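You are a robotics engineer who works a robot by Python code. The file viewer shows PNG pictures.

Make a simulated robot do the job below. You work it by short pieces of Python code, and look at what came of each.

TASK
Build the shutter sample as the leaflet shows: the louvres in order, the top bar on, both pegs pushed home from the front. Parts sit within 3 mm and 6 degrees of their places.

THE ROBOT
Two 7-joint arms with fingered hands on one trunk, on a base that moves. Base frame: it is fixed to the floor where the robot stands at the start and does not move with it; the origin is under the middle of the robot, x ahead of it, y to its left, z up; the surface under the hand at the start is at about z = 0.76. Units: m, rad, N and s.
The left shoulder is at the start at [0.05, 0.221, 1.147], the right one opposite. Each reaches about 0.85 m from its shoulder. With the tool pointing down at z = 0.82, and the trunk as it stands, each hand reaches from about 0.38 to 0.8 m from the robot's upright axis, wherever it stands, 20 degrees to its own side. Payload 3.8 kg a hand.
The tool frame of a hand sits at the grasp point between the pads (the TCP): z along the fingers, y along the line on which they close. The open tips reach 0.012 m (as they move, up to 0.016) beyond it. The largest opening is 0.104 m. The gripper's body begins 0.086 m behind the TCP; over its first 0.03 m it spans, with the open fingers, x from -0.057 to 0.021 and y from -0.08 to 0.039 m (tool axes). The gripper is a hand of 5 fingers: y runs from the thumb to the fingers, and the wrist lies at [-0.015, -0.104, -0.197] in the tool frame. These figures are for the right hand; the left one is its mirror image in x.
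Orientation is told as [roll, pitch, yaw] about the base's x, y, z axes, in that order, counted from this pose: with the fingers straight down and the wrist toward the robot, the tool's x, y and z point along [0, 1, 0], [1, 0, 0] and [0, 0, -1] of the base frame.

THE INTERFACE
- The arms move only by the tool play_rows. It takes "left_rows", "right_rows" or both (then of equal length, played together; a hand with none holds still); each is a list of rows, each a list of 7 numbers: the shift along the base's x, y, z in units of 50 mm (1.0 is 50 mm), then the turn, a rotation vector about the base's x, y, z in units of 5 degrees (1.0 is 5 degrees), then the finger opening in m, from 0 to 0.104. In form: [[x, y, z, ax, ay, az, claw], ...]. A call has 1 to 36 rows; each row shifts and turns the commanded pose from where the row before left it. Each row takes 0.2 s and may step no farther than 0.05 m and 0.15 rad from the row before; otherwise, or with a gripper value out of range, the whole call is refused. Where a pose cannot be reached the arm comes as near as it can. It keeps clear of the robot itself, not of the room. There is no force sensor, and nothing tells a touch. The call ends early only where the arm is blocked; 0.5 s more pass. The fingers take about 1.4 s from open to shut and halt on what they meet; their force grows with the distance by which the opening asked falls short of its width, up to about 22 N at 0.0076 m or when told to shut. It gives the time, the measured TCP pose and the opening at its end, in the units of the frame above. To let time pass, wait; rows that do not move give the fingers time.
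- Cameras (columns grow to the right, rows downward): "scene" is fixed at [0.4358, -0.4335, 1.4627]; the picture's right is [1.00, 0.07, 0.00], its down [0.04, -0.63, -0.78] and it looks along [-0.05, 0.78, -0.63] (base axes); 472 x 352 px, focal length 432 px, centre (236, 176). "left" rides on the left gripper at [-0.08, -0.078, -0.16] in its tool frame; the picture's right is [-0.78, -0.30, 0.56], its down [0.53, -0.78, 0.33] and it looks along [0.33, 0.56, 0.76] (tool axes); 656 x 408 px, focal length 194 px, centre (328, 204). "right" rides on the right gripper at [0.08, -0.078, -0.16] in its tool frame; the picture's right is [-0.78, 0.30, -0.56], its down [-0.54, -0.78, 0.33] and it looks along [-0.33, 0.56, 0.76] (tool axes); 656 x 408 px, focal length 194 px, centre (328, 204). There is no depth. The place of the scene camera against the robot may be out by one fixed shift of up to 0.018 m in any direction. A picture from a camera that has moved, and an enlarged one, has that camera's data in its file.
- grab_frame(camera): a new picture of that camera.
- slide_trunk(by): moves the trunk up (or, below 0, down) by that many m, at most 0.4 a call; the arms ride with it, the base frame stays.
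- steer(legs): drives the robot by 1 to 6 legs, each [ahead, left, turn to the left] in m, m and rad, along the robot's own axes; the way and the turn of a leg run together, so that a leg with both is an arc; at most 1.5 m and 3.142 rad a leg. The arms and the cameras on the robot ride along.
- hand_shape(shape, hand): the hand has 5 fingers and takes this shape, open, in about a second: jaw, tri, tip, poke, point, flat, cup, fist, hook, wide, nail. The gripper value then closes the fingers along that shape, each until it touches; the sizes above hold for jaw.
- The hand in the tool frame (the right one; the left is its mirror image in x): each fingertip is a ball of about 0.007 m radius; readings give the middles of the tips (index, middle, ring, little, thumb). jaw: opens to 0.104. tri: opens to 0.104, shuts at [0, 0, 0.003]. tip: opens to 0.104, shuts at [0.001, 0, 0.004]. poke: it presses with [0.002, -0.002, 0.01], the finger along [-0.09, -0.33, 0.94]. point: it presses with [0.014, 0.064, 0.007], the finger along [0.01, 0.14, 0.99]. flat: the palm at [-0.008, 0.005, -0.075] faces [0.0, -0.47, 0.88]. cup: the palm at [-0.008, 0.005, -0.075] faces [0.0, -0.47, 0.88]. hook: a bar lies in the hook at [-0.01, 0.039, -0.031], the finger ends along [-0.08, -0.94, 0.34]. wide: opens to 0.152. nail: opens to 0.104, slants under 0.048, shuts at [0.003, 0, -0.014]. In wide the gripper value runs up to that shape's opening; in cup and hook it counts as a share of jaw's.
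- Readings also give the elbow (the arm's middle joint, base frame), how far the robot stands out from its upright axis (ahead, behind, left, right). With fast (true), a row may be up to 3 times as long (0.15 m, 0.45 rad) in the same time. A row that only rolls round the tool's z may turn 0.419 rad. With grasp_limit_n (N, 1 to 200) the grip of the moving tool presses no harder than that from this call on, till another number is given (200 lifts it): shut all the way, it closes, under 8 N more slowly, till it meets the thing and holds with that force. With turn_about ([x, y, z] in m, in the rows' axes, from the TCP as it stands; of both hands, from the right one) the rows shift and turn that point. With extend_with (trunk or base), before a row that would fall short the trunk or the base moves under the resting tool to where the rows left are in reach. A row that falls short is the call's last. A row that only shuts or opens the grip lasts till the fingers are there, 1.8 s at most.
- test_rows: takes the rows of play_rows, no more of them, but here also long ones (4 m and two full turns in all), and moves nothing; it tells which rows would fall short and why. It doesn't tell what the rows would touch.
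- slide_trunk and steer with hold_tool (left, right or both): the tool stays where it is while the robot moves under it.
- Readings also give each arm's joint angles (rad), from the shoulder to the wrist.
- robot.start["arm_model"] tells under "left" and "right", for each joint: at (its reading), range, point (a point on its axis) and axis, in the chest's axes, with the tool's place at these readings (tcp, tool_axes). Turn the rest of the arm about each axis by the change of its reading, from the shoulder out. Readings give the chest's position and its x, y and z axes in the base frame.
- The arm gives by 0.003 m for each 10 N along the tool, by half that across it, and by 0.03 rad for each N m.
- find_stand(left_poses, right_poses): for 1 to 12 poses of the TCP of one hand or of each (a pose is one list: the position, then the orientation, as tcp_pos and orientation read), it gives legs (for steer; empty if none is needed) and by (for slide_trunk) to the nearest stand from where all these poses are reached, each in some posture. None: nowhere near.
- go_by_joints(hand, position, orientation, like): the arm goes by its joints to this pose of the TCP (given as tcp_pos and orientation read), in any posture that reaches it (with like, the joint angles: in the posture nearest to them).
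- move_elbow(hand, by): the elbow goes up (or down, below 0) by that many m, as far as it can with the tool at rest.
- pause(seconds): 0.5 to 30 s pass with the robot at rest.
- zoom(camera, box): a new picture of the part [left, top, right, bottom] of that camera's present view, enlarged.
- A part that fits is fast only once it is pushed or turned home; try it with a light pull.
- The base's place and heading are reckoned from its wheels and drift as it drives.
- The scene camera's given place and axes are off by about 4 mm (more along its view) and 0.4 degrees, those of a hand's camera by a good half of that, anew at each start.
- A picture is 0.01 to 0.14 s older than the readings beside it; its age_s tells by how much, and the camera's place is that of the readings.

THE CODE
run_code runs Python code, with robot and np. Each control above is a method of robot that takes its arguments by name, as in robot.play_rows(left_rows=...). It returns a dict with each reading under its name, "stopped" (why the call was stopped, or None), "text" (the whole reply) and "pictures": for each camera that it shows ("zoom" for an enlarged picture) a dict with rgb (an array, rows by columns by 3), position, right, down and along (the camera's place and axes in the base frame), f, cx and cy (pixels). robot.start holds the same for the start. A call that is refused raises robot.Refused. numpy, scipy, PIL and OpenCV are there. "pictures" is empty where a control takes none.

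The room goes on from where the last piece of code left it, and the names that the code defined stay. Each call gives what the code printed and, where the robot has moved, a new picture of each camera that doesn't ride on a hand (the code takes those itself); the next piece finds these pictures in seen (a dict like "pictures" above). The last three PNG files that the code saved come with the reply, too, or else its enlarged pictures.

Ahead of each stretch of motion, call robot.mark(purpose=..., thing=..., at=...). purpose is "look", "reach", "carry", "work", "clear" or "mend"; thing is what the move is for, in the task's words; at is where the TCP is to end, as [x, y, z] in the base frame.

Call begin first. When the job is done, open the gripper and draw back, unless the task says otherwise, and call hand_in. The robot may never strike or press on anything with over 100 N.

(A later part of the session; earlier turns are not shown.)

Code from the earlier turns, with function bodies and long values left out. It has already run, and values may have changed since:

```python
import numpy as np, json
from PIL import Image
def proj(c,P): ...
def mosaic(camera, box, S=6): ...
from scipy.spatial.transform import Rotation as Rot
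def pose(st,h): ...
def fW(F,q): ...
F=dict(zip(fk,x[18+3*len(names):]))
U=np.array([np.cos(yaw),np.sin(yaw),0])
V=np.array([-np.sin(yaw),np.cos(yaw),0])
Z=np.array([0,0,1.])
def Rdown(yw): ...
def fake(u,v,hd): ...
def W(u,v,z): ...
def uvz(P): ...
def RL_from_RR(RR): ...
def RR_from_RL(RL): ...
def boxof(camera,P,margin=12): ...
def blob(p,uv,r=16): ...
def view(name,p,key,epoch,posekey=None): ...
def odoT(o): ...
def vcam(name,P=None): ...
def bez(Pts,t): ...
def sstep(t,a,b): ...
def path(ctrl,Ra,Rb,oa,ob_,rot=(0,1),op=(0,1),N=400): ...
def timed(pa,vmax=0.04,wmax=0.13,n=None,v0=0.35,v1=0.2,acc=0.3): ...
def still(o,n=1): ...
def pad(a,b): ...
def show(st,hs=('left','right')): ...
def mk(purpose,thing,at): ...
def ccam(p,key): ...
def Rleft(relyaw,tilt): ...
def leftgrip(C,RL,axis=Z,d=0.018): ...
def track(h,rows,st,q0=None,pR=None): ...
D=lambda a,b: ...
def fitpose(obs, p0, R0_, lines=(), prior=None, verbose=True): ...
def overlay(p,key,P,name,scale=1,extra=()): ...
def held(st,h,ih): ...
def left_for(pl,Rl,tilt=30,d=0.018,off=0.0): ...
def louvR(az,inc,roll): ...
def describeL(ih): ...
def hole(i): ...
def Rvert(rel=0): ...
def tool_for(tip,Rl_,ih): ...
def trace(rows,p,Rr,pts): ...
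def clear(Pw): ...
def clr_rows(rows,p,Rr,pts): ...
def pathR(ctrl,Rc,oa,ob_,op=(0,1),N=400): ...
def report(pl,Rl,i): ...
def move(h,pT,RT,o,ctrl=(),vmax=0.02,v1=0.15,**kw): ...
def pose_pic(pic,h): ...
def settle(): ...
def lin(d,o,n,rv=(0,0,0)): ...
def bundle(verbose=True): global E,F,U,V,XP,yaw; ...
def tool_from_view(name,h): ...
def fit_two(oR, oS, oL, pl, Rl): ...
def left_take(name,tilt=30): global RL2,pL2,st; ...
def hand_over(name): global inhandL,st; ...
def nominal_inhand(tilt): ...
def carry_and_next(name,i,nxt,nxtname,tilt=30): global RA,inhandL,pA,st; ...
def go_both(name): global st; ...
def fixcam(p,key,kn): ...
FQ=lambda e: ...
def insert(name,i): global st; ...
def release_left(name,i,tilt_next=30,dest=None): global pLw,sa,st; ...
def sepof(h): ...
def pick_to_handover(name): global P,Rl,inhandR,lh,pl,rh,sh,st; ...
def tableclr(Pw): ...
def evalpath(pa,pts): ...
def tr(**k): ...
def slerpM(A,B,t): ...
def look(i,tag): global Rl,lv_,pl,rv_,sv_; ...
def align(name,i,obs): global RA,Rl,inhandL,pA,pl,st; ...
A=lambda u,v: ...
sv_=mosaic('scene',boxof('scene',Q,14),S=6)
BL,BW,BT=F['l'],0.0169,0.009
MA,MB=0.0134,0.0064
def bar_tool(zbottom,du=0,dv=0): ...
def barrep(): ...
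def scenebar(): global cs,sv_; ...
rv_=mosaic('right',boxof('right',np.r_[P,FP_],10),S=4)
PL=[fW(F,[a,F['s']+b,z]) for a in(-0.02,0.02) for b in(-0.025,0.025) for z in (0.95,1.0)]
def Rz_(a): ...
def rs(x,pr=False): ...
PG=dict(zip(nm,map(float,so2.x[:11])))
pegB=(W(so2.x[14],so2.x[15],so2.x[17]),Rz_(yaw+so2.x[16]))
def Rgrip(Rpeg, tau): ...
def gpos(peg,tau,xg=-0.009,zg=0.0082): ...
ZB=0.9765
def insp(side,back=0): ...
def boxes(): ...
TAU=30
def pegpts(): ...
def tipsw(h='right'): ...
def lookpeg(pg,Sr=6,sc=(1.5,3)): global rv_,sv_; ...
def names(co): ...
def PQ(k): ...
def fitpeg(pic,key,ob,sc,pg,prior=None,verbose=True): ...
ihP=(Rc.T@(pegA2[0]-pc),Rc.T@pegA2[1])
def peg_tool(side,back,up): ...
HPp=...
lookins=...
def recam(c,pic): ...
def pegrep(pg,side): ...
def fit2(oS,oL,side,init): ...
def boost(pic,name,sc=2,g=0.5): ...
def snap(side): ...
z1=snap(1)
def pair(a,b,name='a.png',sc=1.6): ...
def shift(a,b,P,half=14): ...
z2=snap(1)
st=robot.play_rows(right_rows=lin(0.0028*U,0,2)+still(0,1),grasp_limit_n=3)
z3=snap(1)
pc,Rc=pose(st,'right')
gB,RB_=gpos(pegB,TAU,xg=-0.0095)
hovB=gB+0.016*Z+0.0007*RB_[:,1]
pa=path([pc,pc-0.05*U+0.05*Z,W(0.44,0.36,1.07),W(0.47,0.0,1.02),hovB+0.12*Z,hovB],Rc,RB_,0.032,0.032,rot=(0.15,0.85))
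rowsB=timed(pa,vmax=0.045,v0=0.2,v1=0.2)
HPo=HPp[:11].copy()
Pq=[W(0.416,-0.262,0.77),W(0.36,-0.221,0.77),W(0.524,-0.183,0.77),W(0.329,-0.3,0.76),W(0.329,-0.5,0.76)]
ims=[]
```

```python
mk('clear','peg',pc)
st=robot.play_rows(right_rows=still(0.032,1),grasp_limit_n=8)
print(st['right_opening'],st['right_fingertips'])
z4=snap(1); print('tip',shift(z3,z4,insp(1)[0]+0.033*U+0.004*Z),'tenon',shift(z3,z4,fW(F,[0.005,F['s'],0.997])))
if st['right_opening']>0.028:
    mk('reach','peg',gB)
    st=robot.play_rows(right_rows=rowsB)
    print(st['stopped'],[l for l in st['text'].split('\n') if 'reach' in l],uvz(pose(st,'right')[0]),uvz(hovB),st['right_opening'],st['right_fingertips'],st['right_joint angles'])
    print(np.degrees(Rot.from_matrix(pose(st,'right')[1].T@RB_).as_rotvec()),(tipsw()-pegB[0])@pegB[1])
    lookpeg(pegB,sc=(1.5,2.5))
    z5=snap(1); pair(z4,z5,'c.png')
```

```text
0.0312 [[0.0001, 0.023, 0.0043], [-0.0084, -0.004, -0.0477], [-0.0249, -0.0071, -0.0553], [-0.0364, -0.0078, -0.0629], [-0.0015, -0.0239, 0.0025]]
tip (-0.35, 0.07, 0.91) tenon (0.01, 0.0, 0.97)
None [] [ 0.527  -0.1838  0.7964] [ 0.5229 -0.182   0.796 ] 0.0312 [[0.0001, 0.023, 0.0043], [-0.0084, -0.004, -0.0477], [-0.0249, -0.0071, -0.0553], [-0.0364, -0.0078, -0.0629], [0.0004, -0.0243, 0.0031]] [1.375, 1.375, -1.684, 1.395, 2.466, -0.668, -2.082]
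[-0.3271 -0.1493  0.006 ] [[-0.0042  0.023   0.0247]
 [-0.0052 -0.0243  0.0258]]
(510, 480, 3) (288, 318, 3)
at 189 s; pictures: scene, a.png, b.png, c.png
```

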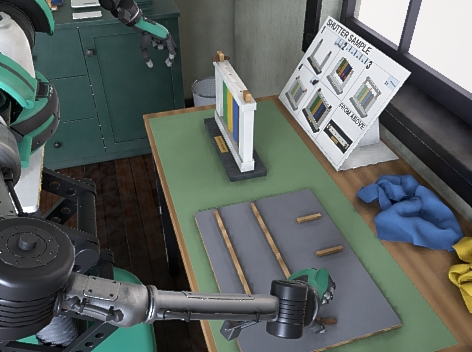

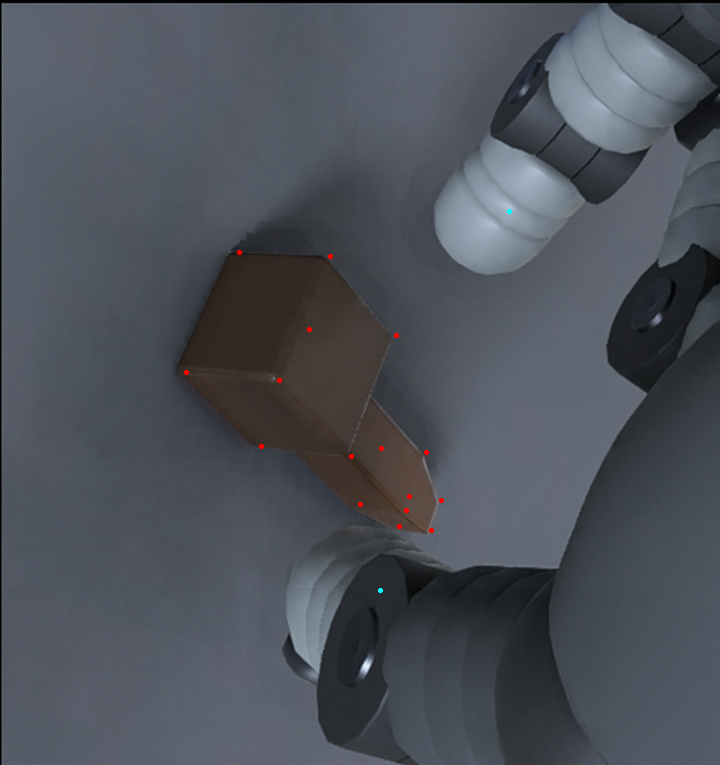

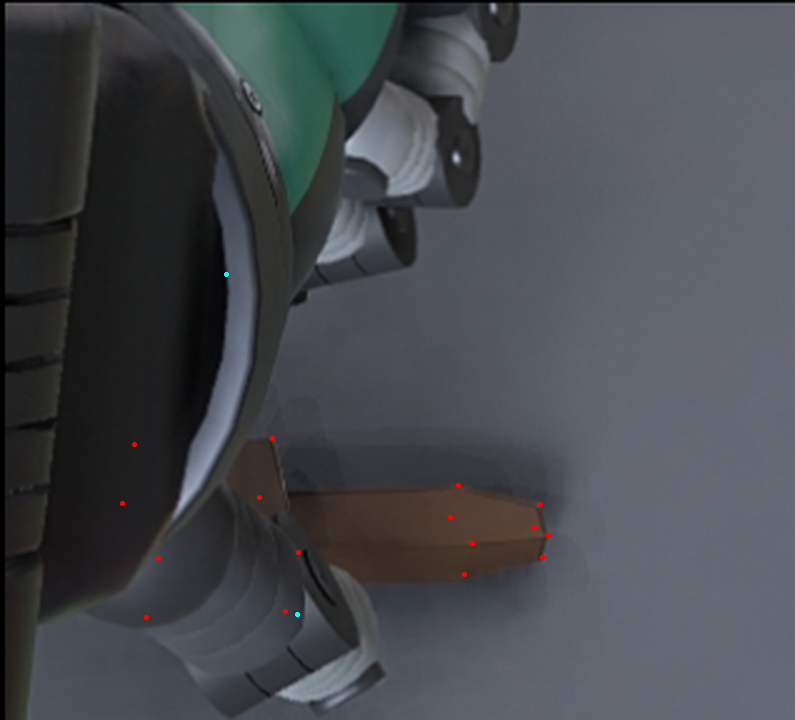

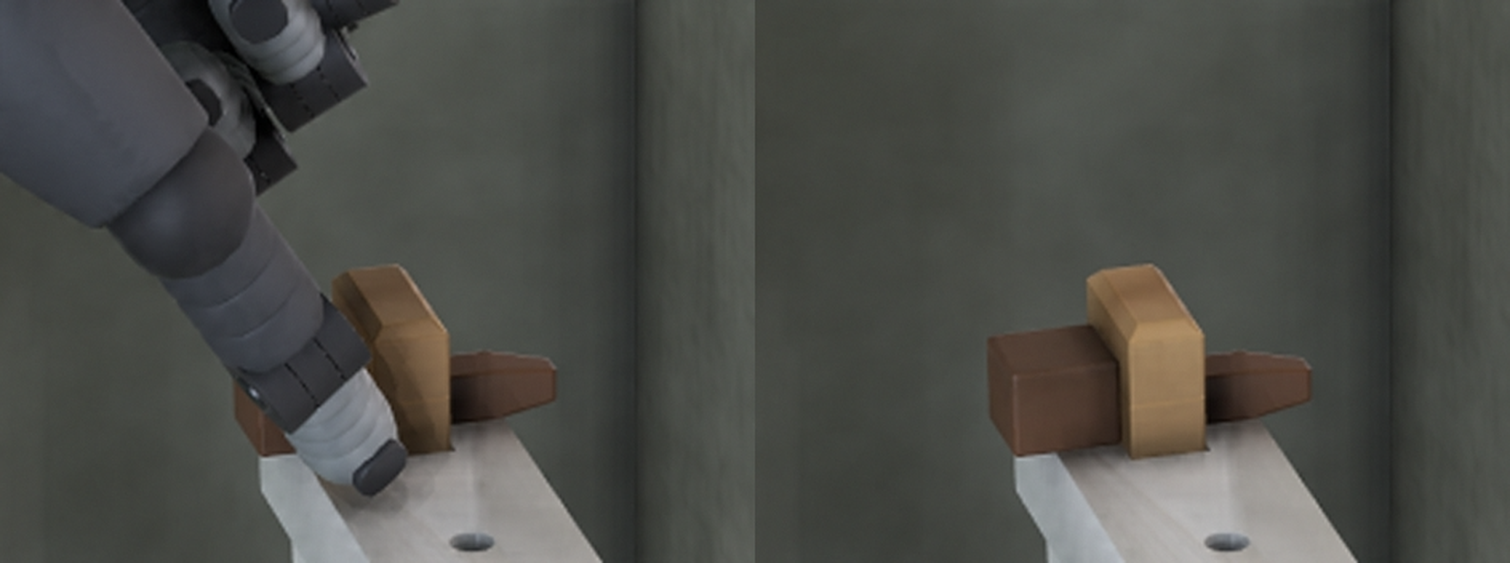

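```python
d=pegB[1]@[-0.0050,0.0004,-0.0171]
mk('reach','peg',pose(st,'right')[0]+d)
rows=lin(d*[0.6,0.6,0.3],0.032,1)+lin(d*[0.4,0.4,0.4],0.032,1)+lin(d*[0,0,0.2],0.032,1)+lin(d*[0,0,0.1],0.032,1)+still(0,1)
st=robot.play_rows(right_rows=rows,grasp_limit_n=10)
print(st['stopped'],uvz(pose(st,'right')[0]),st['right_opening'],st['right_fingertips'])
print((tipsw()-pegB[0])@pegB[1])
lookpeg(pegB,sc=(1.5,2.5))
```

```text
None [ 0.5204 -0.1809  0.7813] 0.0159 [[0.0001, 0.0193, 0.0045], [-0.0089, -0.0037, -0.0465], [-0.0249, -0.0071, -0.0553], [-0.0364, -0.0078, -0.0629], [0.0006, -0.0162, 0.0033]]
[[-0.0112  0.0205  0.0095]
 [-0.0123 -0.015   0.0104]]
(492, 420, 3) (246, 318, 3)
at 190 s; pictures: scene, a.png, b.png
```

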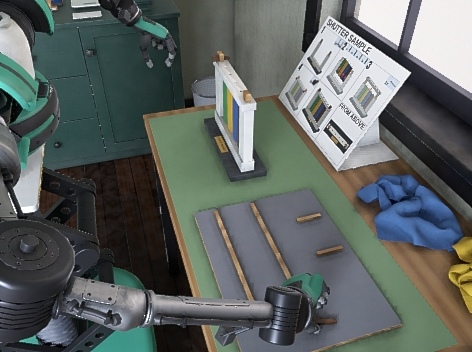

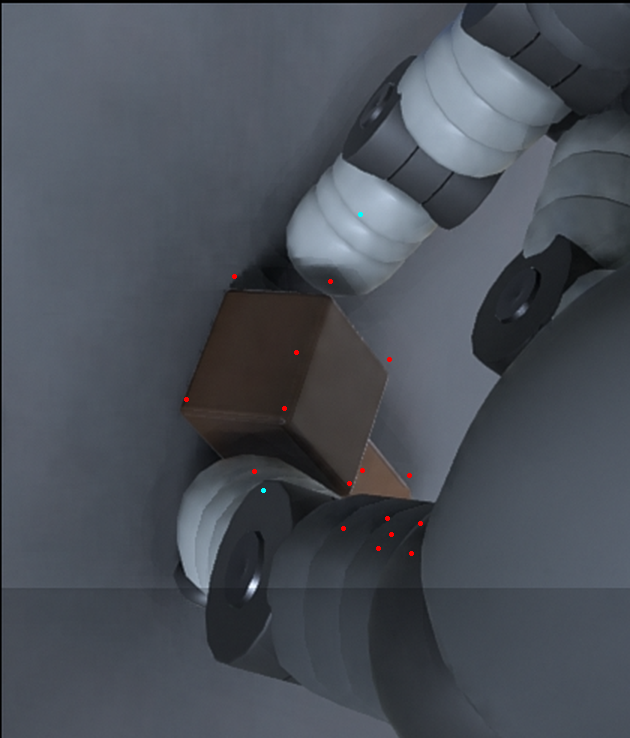

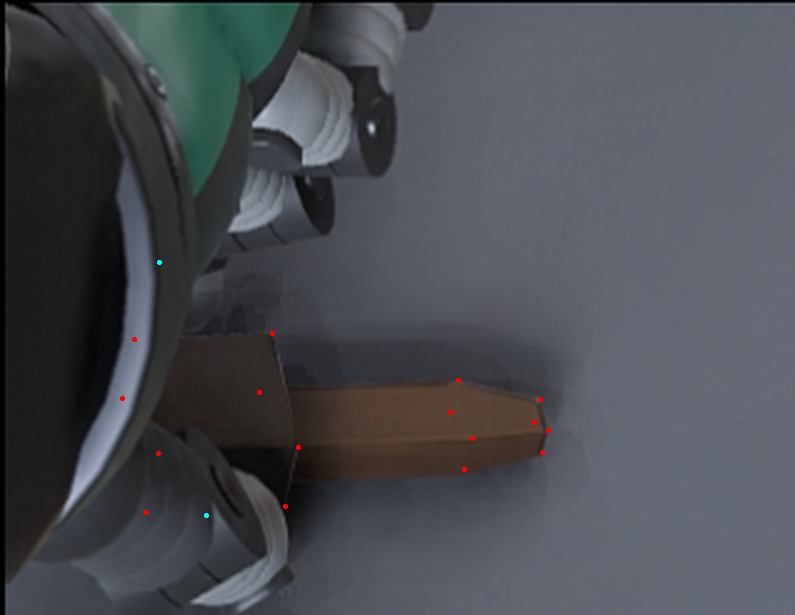

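```python
pr_=fitpeg(rv_,'R',{'-hl,hw,0':(227,289),'-hl,-hw,0':(180,410),'-hl,hw,hh':(329,294),'-hl,-hw,hh':(283,423),'0,hw,hh':(388,373),'0,-hw,hh':(347,497),'s1,sw,sh':(409,490)},1.5,pegB,[.002,.002,.002,1e-4,1e-4,.01])
print((pr_[0]-pegB[0])@pegB[1],(tipsw()-pr_[0])@pr_[1])
print(st['text'])
print(robot.test_rows(right_rows=still(0,1))['text'])
pp_,Rp_=pose_pic(rv_,'right'); print(uvz(pp_))
```

```text
res [ 2.4 -1.   0.9  1.6 -0.9 -0.4 -1.1 -0.2 -0.3 -0.3 -0.2  0.6 -0.8 -0.4] sd [0.0007 0.0004 0.0005 0.0001 0.0001 0.0042]
[-0.0013 -0.0023  0.0011] [[-0.01    0.0227  0.0084]
 [-0.011  -0.0128  0.0093]]
time: 190.1
left_tcp_pos: [0.1258, 0.7609, 0.9303]
left_orientation: [-0.001, -0.002, 0.379]
left_opening: 0.0384
left_shape: tri
left_fingertips: [[-0.0095, 0.0268, 0.004], [0.0092, 0.026, 0.0034], [0.0251, -0.0075, -0.0553], [0.0362, -0.0082, -0.0625], [0.0003, -0.0273, 0.0028]]
left_joint angles: [0.881, 2.054, -0.986, 2.334, 1.319, -0.627, 0.634]
left_elbow: [-0.285, 0.7085, 1.2438]
right_tcp_pos: [0.5503, 0.0257, 0.7813]
right_orientation: [-0.525, 0.003, 1.696]
right_opening: 0.0159
right_shape: tip
right_fingertips: [[0.0001, 0.0193, 0.0045], [-0.0089, -0.0037, -0.0465], [-0.0249, -0.0071, -0.0553], [-0.0364, -0.0078, -0.0629], [0.0006, -0.0162, 0.0033]]
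right_joint angles: [1.328, 1.375, -1.679, 1.4, 2.508, -0.637, -2.135]
right_elbow: [0.2003, -0.1727, 1.1109]
right joints allow a turn about the tool's z of: [0.349, -2.618]
trunk travel left (down, up): [-0.225, 0.231]
robot x, y, heading: [-0.099, 0.2562, 0.363]
stands out: [0.56, 0.357, 0.562, 0.586]
chest position: [-0.0881, 0.2575, 1.1531]
chest axes: [[0.9265, 0.3492, -0.1399], [-0.3528, 0.9357, -0.0005], [0.1308, 0.0498, 0.9902]]
every row is in reach
right fingertips at the last pose, as now bent (base frame): [[0.55, 0.044, 0.774], [0.534, 0.019, 0.823], [0.545, 0.017, 0.838], [0.551, 0.017, 0.85], [0.553, 0.009, 0.776]]
[ 0.5203 -0.1833  0.7788]
at 190 s; pictures: scene
```

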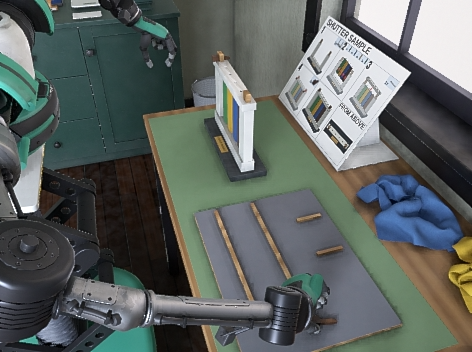

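```python
d=pegB[1]@[0.0012,0,0.0025]
mk('reach','peg',pp_+d)
st=robot.play_rows(right_rows=lin(d,0,1)+still(0,3))
print(st['stopped'],uvz(pose(st,'right')[0]),st['right_opening'],st['right_fingertips'])
print((tipsw()-pegB[0])@pegB[1])
lookpeg(pegB,sc=(1.5,2.5)); print(uvz(pose_pic(rv_,'right')[0]))
```

```text
None [ 0.5203 -0.1809  0.7812] 0.0135 [[0.0008, 0.0129, 0.0036], [-0.008, -0.003, -0.0542], [-0.0251, -0.007, -0.0617], [-0.0357, -0.0074, -0.0679], [-0.0006, -0.0137, 0.0027]]
[[-0.0124  0.0141  0.0098]
 [-0.0117 -0.0125  0.0114]]
(462, 420, 3) (228, 318, 3)
[ 0.5203 -0.1813  0.7782]
at 191 s; pictures: scene, a.png, b.png
```

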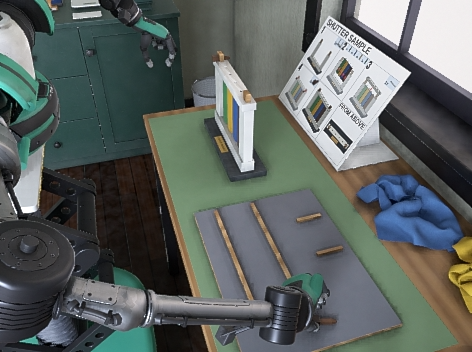

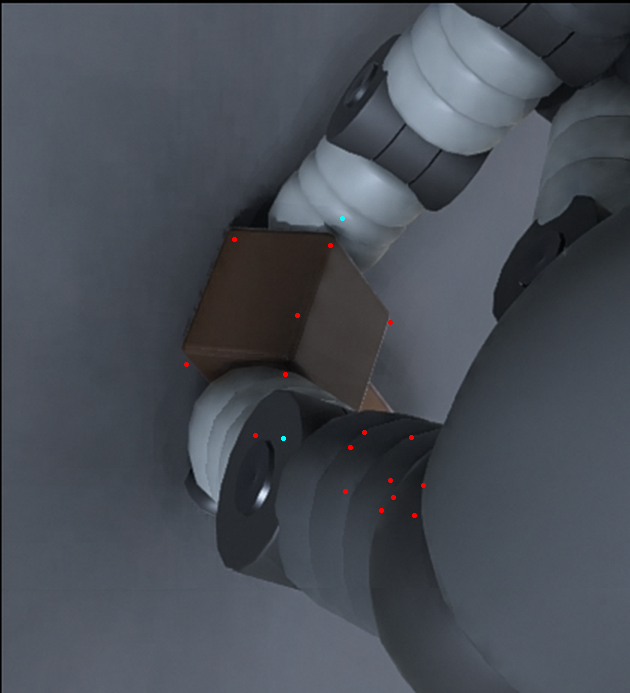

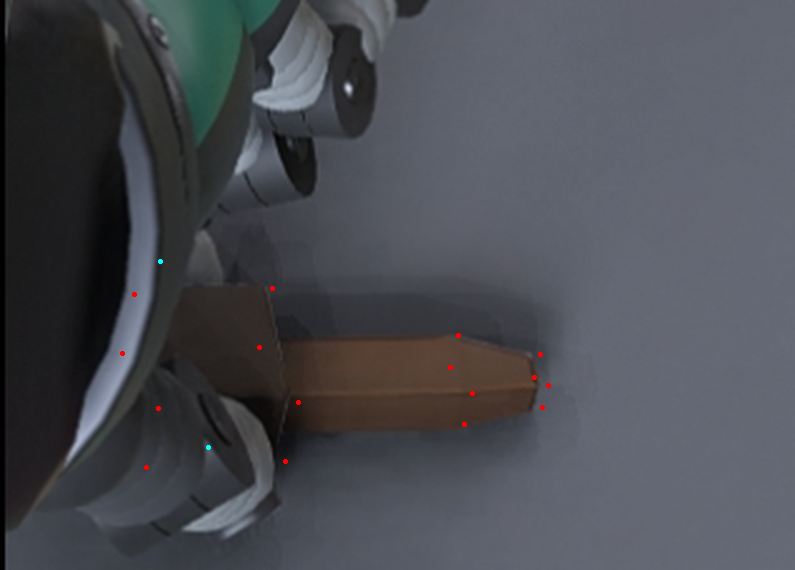

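```python
print({k:round(float(v),4) for k,v in F.items()})
pc,Rc=pose_pic(rv_,'right')
pr_=fitpeg(rv_,'R',{'-hl,hw,0':(231,226),'-hl,-hw,0':(182,349),'-hl,hw,hh':(335,232),'-hl,-hw,hh':(290,363),'0,hw,hh':(390,315)},1.5,(pegB[0]+pegB[1]@[-0.0012,0.0008,0],pegB[1]),[.002,.001,.002,1e-3,1e-3,.01])
ihA=ihP; ihP=(Rc.T@(pr_[0]-pc),Rc.T@pr_[1]); print(ihA[0],ihP[0],np.degrees(Rot.from_matrix(ihA[1].T@ihP[1]).as_rotvec()))
Q=np.array([fW(F,[a,s*F['s']+b,F['zt']]) for s in(1,-1) for a in(-F['t'],F['t']) for b in(-F['k'],F['k'])]+[fW(F,[a,s*BL,z]) for s in(1,-1) for a in(-BW,BW) for z in(ZB,ZB-0.018)])
sf=mosaic('scene',boxof('scene',Q,8),S=6); overlay(sf,'S',[],'a.png',2.8,extra=Q); print(sf['rgb'].shape)
lf=mosaic('left',boxof('left',PL,3),S=6); overlay(lf,'L',[],'b.png',1.6)
```

```text
{'x': 0.3575, 'y': 0.5829, 'yaw': 0.3812, 'zr': 0.8082, 'zb': 0.7783, 'z0': 0.7617, 'zp': 0.9582, 'zt': 0.9957, 'zh0': 0.9766, 'zh1': 0.9847, 'p': 0.0481, 's': 0.1184, 'a': 0.0194, 'b': 0.0116, 'c': 0.0169, 'l': 0.1381, 't': 0.0059, 'k': 0.0128, 'hw': 0.0045, 'bl': 0.1497, 'bf': 0.049, 'bb': 0.0488}
res [ 2.3  0.5  1.8  1.7 -2.   0.1 -3.1 -1.   1.4 -1.4] sd [0.0007 0.0005 0.0005 0.001  0.001  0.0064]
[-0.0037 -0.0007  0.0157] [-0.0047 -0.0008  0.013 ] [ 0.5295 -0.3183  0.7246]
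(462, 372, 3)
at 191 s; pictures: a.png, b.png
```

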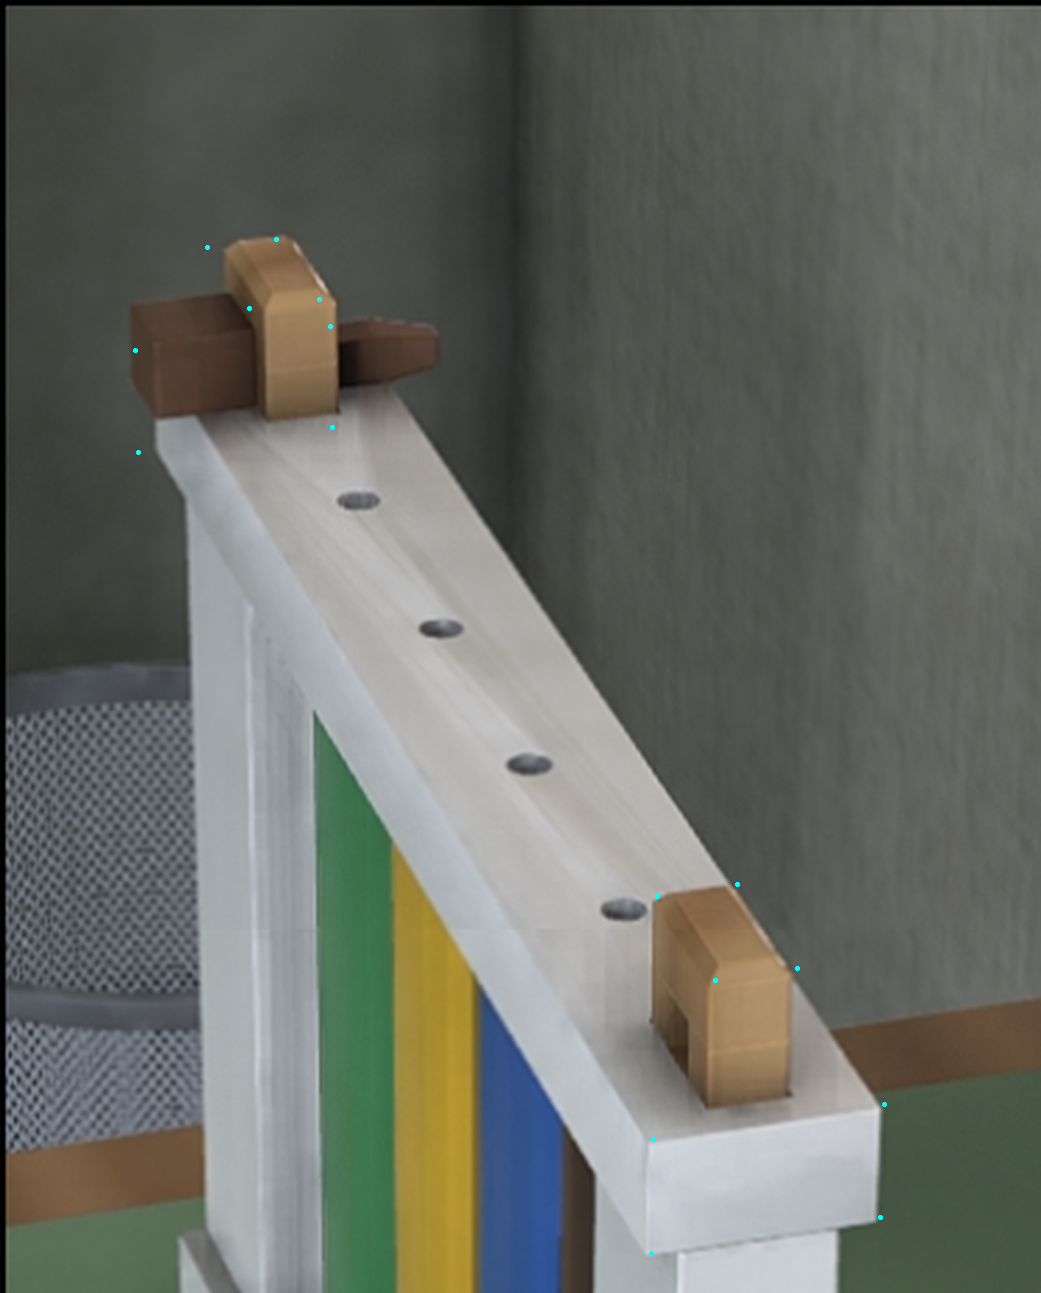

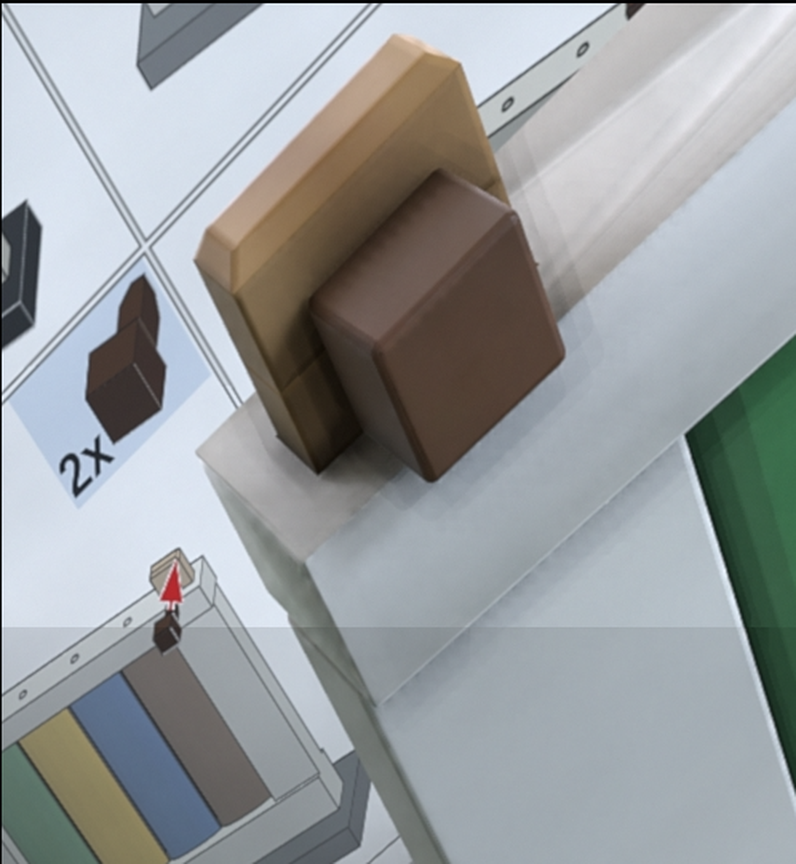

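```python
F0=dict(F)
F['x']+=0.001*U[0]; F['y']+=0.001*U[1]; F['yaw']-=np.radians(0.88)
Rins=Rz_(F['yaw']); Uf=Rins[:,0]; Vf=Rins[:,1]
ihP=(np.array([-0.0045,-0.0008,0.0142]),ihP[1])
pc,Rc=pose(st,'right'); pc=0.5*(pc+pose_pic(rv_,'right')[0])
pT,RT=peg_tool(-1,PG['s2']+0.014,0.004); print(uvz(pT),uvz(pc))
pa=path([pc,pc+0.12*Z,W(0.47,-0.05,1.0),W(0.43,0.22,1.03),pT-0.035*U+0.012*Z,pT],Rc,RT,0,0,rot=(0.08,0.9))
rows=timed(pa,vmax=0.042,v0=0.15,v1=0.2)
t_=tr(right_rows=rows); print(len(rows),t_)
c1=clr_rows(rows,pc,Rc,HPp); print(c1); print(track('right',rows,st).round(2)[::3])
if 'every row' in t_ and c1[:-3].min()>=30:
    mk('carry','peg',pT)
    st=robot.play_rows(right_rows=rows)
    print(st['stopped'],[l for l in st['text'].split('\n') if 'reach' in l],uvz(pose(st,'right')[0]),uvz(pT),st['right_opening'],st['right_fingertips'])
    lookins(-1,left=False); print(uvz(pose_pic(rv_,'right')[0]))
```

```text
[0.4842 0.2914 0.9906] [ 0.5203 -0.1811  0.7797]
17 every row is in reach
[392 393 385 364 338 310 283 253 220 188 156 125  91  55  30  16   4]
[[ 1.36  1.39 -1.68  1.43  2.46 -0.65 -2.07]
 [ 1.54  1.53 -1.64  1.71  2.17 -0.73 -1.71]
 [ 1.64  1.56 -1.56  2.03  1.91 -0.78 -1.28]
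 [ 1.7   1.41 -1.5   2.23  1.66 -0.82 -0.84]
 [ 1.76  1.08 -1.5   2.26  1.43 -0.87 -0.44]
 [ 1.75  0.73 -1.53  2.08  1.3  -0.87 -0.29]]
None [] [0.4845 0.2889 0.9929] [0.4842 0.2914 0.9906] 0.0119 [[0.0001, 0.0126, 0.0043], [-0.0086, -0.0025, -0.0576], [-0.025, -0.0042, -0.066], [-0.0367, -0.0062, -0.0712], [0.0012, -0.013, 0.0028]]
(438, 396, 3) (186, 300, 3)
[0.4856 0.2882 0.9909]
at 195 s; pictures: scene, a.png, b.png
```

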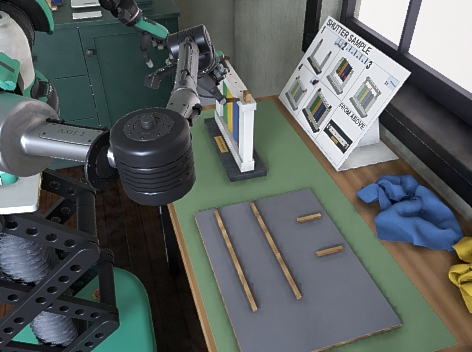

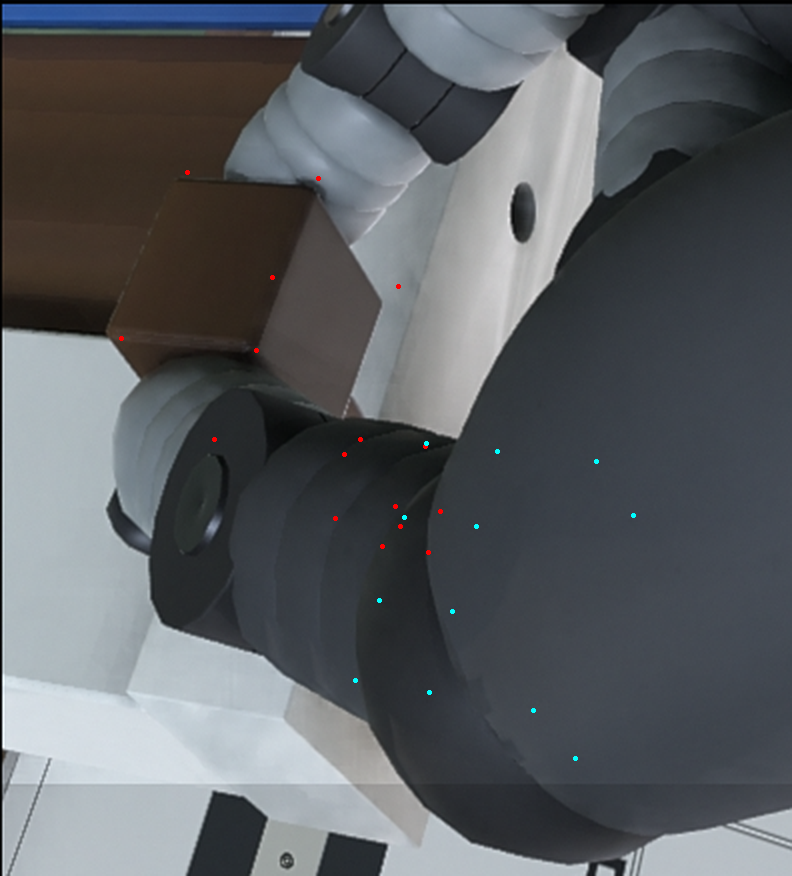

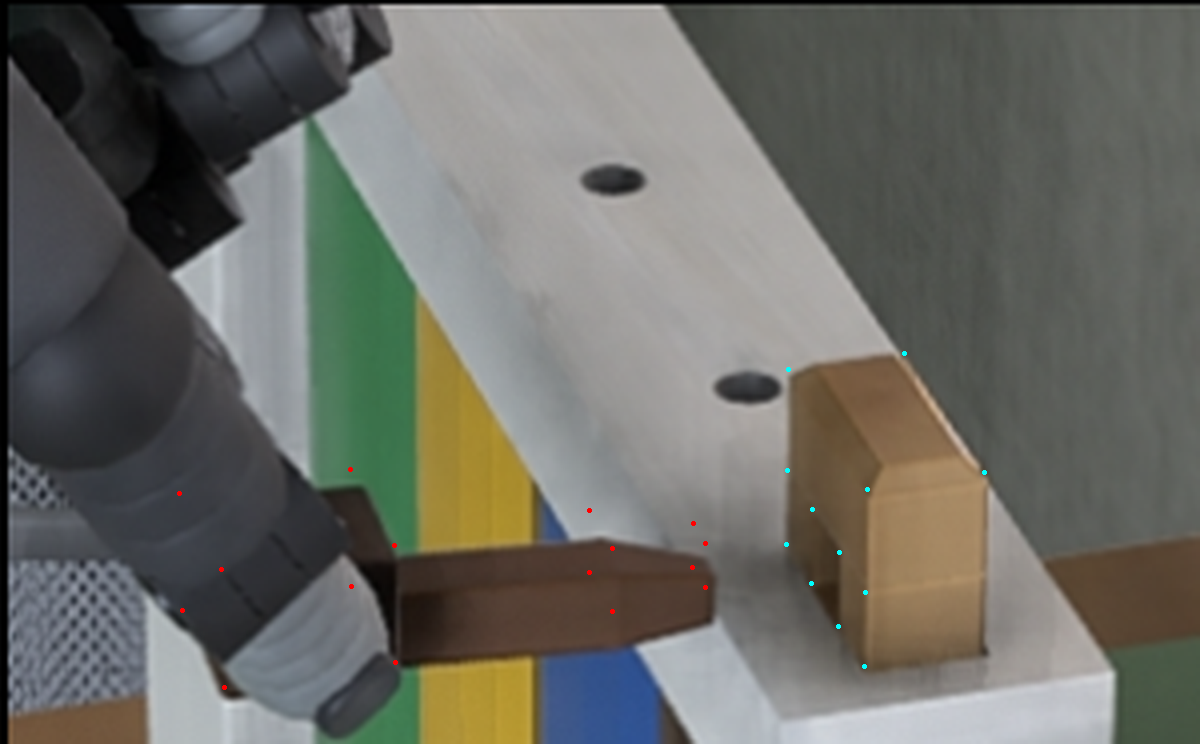

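```python
kn=[(fW(F,[-BW,-BL,ZB]),(285,718)),(fW(F,[-BW,-BL,0.9582]),(127,695)),(fW(F,[BW,-BL,ZB]),(420,849)),(fW(F,[0,-1.5*F['p'],ZB]),(522,212))]
cR=fixcam(rv_,'R',[(P_,np.array(uv)/2) for P_,uv in kn]); cS=ccam(sv_,'S')
oS={'0,hw,hh':(363,487),'0,-sw,0':(402,665),'s1,sw,sh':(604,539),'s1,-sw,sh':(622,577),'s1,-sw,0':(621,646),'s2,tw,t1':(705,557),'s2,-tw,t1':(715,577),'s2,-tw,0':(714,622),'-hl,-hw,0':(226,699)}
oR={'-hl,hw,0':(178,178),'-hl,-hw,0':(105,333),'-hl,hw,hh':(316,186),'-hl,-hw,hh':(250,350),'0,hw,hh':(382,302)}
ob=[(cS,PQ(k),np.array(uv)/4,1.0) for k,uv in oS.items()]+[(cR,PQ(k),np.array(uv)/2,2.5) for k,uv in oR.items()]
pg=fitpose(ob,*pg_,prior=[.005,.005,.005,.02,.1,.02]); pegrep(pg,-1); pegrep(pg_,-1)
cR0=ccam(rv_,'R'); pg0=fitpose(ob[:len(oS)]+[(cR0,PQ(k),np.array(uv)/2,2.5) for k,uv in oR.items()],*pg_,prior=[.005,.005,.005,.02,.1,.02]); pegrep(pg0,-1)
print([ (proj(cR0,P_)*2-uv).round(0) for P_,uv in kn])
print([ (proj(cS,fW(F,q))*4-uv).round(0) for q,uv in (([-BW,-BL,ZB],(778,721)),([BW,-BL,ZB],(1114,671)),([0,-1.5*F['p'],ZB],(748,387)),([0,-0.5*F['p'],ZB],(613,180)),([-F['t'],-F['s']-F['k'],ZB],(865,671)))])
```

```text
cam R [ 0.0002 -0.0013 -0.0002  0.0005  0.0007  0.0012] [ 0.5  1.  -1.3 -1.6  0.2 -0.1  0.7  0.6]
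res [ 1.  -0.  -2.5 -0.8 -0.3  0.   0.5  0.4 -0.1 -1.3  0.1  0.2  0.4  0.3  0.   0.1  1.  -0.5  0.3 -0.5  1.1  0.7 -1.3  0.3 -1.1  0.7 -0.5 -1. ] sd [0.0001 0.0004 0.0003 0.0136 0.0101 0.0119]
origin [-45.2  -0.6   3.3] tip [-12.4  -1.4   1.9] turn [ 1.   2.4 -1.4]
origin [-46.6  -2.4   6.3] tip [-13.7  -2.3   6.3] turn [0.2 0.  0.2]
res [ 0.7  0.3 -2.5 -0.4 -0.4  0.1  0.5  0.5 -0.  -1.2  0.1  0.1  0.5  0.3  0.1  0.1  0.9  0.1  0.4 -0.6  1.1  0.8 -1.  -0.  -0.8  0.8  0.2 -1. ] sd [0.0001 0.0004 0.0003 0.0135 0.0101 0.0119]
origin [-45.8  -2.5   4.2] tip [-12.9  -3.3   3. ] turn [ 0.9  2.1 -1.3]
[array([  3., -13.]), array([ -0., -18.]), array([  2., -13.]), array([  4., -11.])]
[array([-1., -5.]), array([-5., -3.]), array([-4., -3.]), array([-3., -4.]), array([-1., -4.])]
at 195 s; pictures: none, as the robot has not moved
```

```python
F['x']-=0.0008*V[0]; F['y']-=0.0008*V[1]
kn=[(fW(F,[-BW,-BL,ZB]),(285,718)),(fW(F,[-BW,-BL,0.9582]),(127,695)),(fW(F,[BW,-BL,ZB]),(420,849)),(fW(F,[0,-1.5*F['p'],ZB]),(522,212))]
cR=fixcam(rv_,'R',[(P_,np.array(uv)/2) for P_,uv in kn])
ob=[(cS,PQ(k),np.array(uv)/4,1.0) for k,uv in oS.items()]+[(cR,PQ(k),np.array(uv)/2,2.5) for k,uv in oR.items()]
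pg=fitpose(ob,*pg_,prior=[.005,.005,.005,.02,.1,.02]); pegrep(pg,-1)
print([ (proj(cS,fW(F,q))*4-uv).round(0) for q,uv in (([-BW,-BL,ZB],(778,721)),([BW,-BL,ZB],(1114,671)),([0,-1.5*F['p'],ZB],(748,387)),([0,-0.5*F['p'],ZB],(613,180)),([-F['t'],-F['s']-F['k'],ZB],(865,671)))])
```

```text
cam R [-0.0001 -0.0008 -0.0006  0.0002  0.0006  0.0012] [ 0.5  1.1 -1.3 -1.6  0.2 -0.1  0.7  0.5]
res [ 0.8  0.3 -2.5 -0.5 -0.4  0.1  0.5  0.5 -0.1 -1.2  0.1  0.1  0.5  0.3  0.1  0.1  0.9  0.   0.5 -0.5  1.3  0.8 -1.1  0.1 -0.9  0.7 -0.1 -1. ] sd [0.0001 0.0004 0.0003 0.0135 0.0101 0.0119]
origin [-45.5  -0.8   3.7] tip [-12.7  -1.6   2.5] turn [ 0.9  2.1 -1.4]
[array([ 2., -1.]), array([-2.,  1.]), array([-1.,  0.]), array([-1., -0.]), array([ 2., -0.])]
at 195 s; pictures: none, as the robot has not moved
```

```python
pc,Rc=pose(st,'right')
mk('work','peg',pc+0.045*Uf-0.0035*Z)
rv=np.radians(-2.0)*Vf+np.radians(1.2)*Z+np.radians(-0.5)*Uf
rows=lin(0.003*Uf+0.0007*Vf-0.0022*Z,0,1,rv=rv)+lin(0.004*Uf-0.0012*Z,0,1)+lin(0.012*Uf,0,3)
st=robot.play_rows(right_rows=rows)
print(st['stopped'],[l for l in st['text'].split('\n') if 'reach' in l],uvz(pose(st,'right')[0]),st['right_opening'],st['right_fingertips'])
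lookins(-1,left=False)
```

```text
None [] [0.5019 0.2899 0.9894] 0.013 [[0.001, 0.0135, 0.0041], [-0.0078, -0.0029, -0.0559], [-0.025, -0.0054, -0.0628], [-0.0372, -0.0069, -0.0687], [0.0021, -0.0131, 0.0033]]
(420, 372, 3) (180, 258, 3)
at 197 s; pictures: scene, a.png, b.png
```

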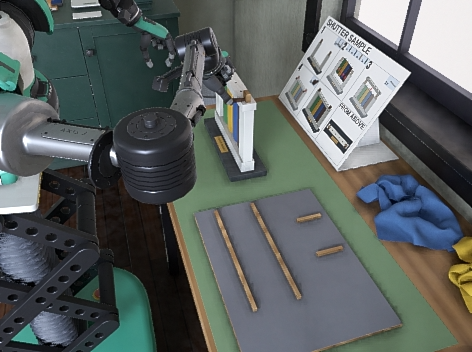

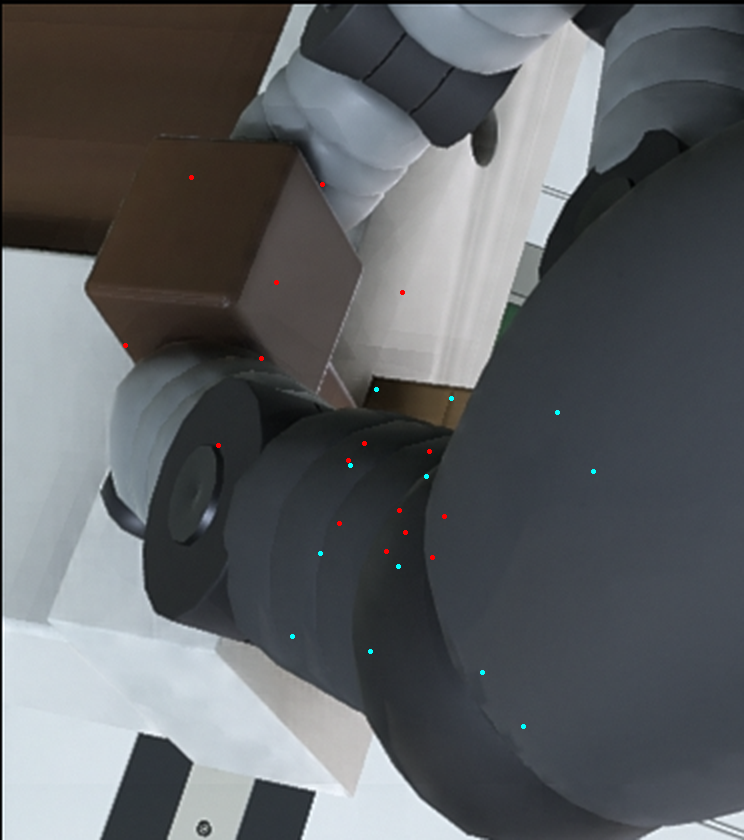

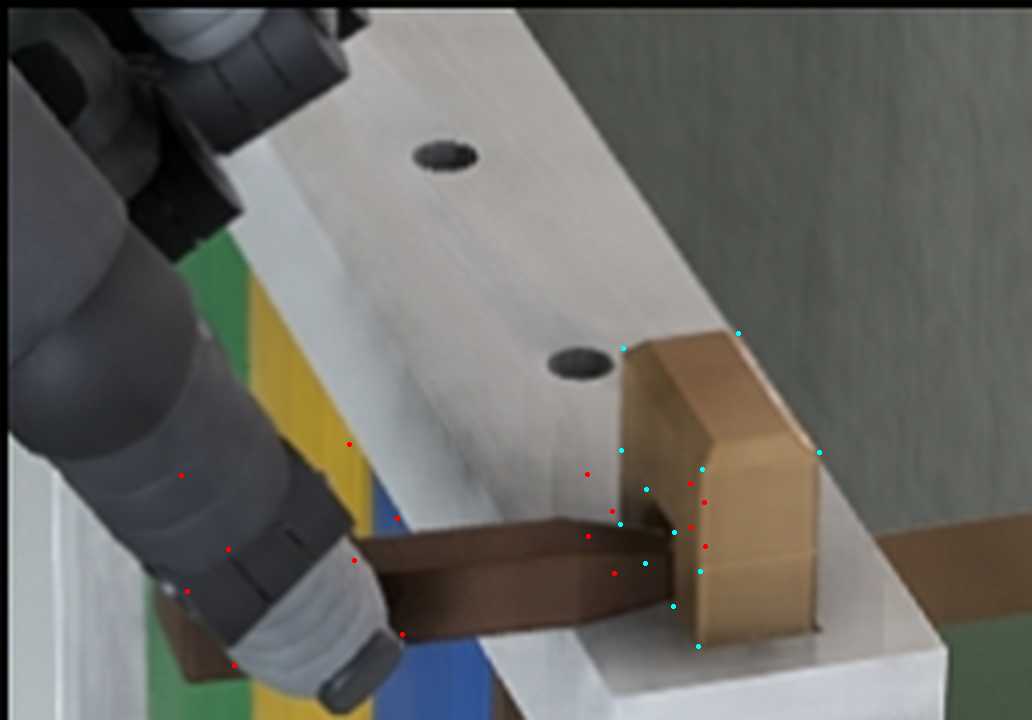

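```python
kn=[(fW(F,[-BW,-BL,ZB]),(217,646)),(fW(F,[-BW,-BL,0.9582]),(50,622)),(fW(F,[BW,-BL,ZB]),(351,797)),(fW(F,[-MB,-F['s']+MA,ZB]),(372,376))]
cR=fixcam(rv_,'R',[(P_,np.array(uv)/2) for P_,uv in kn]); cS=ccam(sv_,'S')
oS={'s1,sw,sh':(562,517),'s1,-sw,sh':(583,555),'s1,-sw,0':(581,624),'-hl,-hw,0':(186,684),'-hl,hw,0':(153,605)}
oR={'-hl,hw,0':(160,135),'-hl,-hw,0':(84,288),'-hl,hw,hh':(296,143),'-hl,-hw,hh':(229,305),'0,hw,hh':(362,266)}
ob=[(cS,PQ(k),np.array(uv)/4,1.0) for k,uv in oS.items()]+[(cR,PQ(k),np.array(uv)/2,2.5) for k,uv in oR.items()]
pg=fitpose(ob,*pg_,prior=[.005,.005,.005,.04,.1,.05]); pegrep(pg,-1)
print(proj(cS,pg[0]+pg[1]@PQ('s2,-tw,t1'))*4,proj(cS,pg[0]+pg[1]@PQ('s2,-tw,0'))*4)
z=robot.zoom(camera='scene',box=boxof('scene',[insp(-1)[0]+0.004*Z],9))['pictures']['zoom']; boost(z,'a.png',2,0.55)
C_=fW(F,[-0.02,-F['s'],0.975]); rw=mosaic('right',boxof('right',[C_],75),S=6); overlay(rw,'R',[],'b.png',1.2)
lw=robot.grab_frame(camera='left')['pictures']['left']; overlay(lw,'L',[C_],'c.png',2)
```

```text
cam R [ 0.0002 -0.     -0.0024  0.0003  0.0006  0.0004] [ 0.3  2.3 -1.6 -2.2  1.  -0.3  0.5  0.1]
res [-0.1  0.5 -0.5  0.7 -0.3 -1.   0.5 -0.4  0.3  0.1  0.5 -0.1  1.   0.3 -0.6  0.3 -0.9  0.  -0.1 -0.2] sd [0.0002 0.0005 0.0003 0.0164 0.0127 0.0165]
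origin [-32.3   0.4   0.3] tip [ 0.5 -1.4  0.1] turn [-0.   0.4 -3.1]
[675.1156 555.7803] [673.9722 599.9569]
at 197 s; pictures: a.png, b.png, c.png
```

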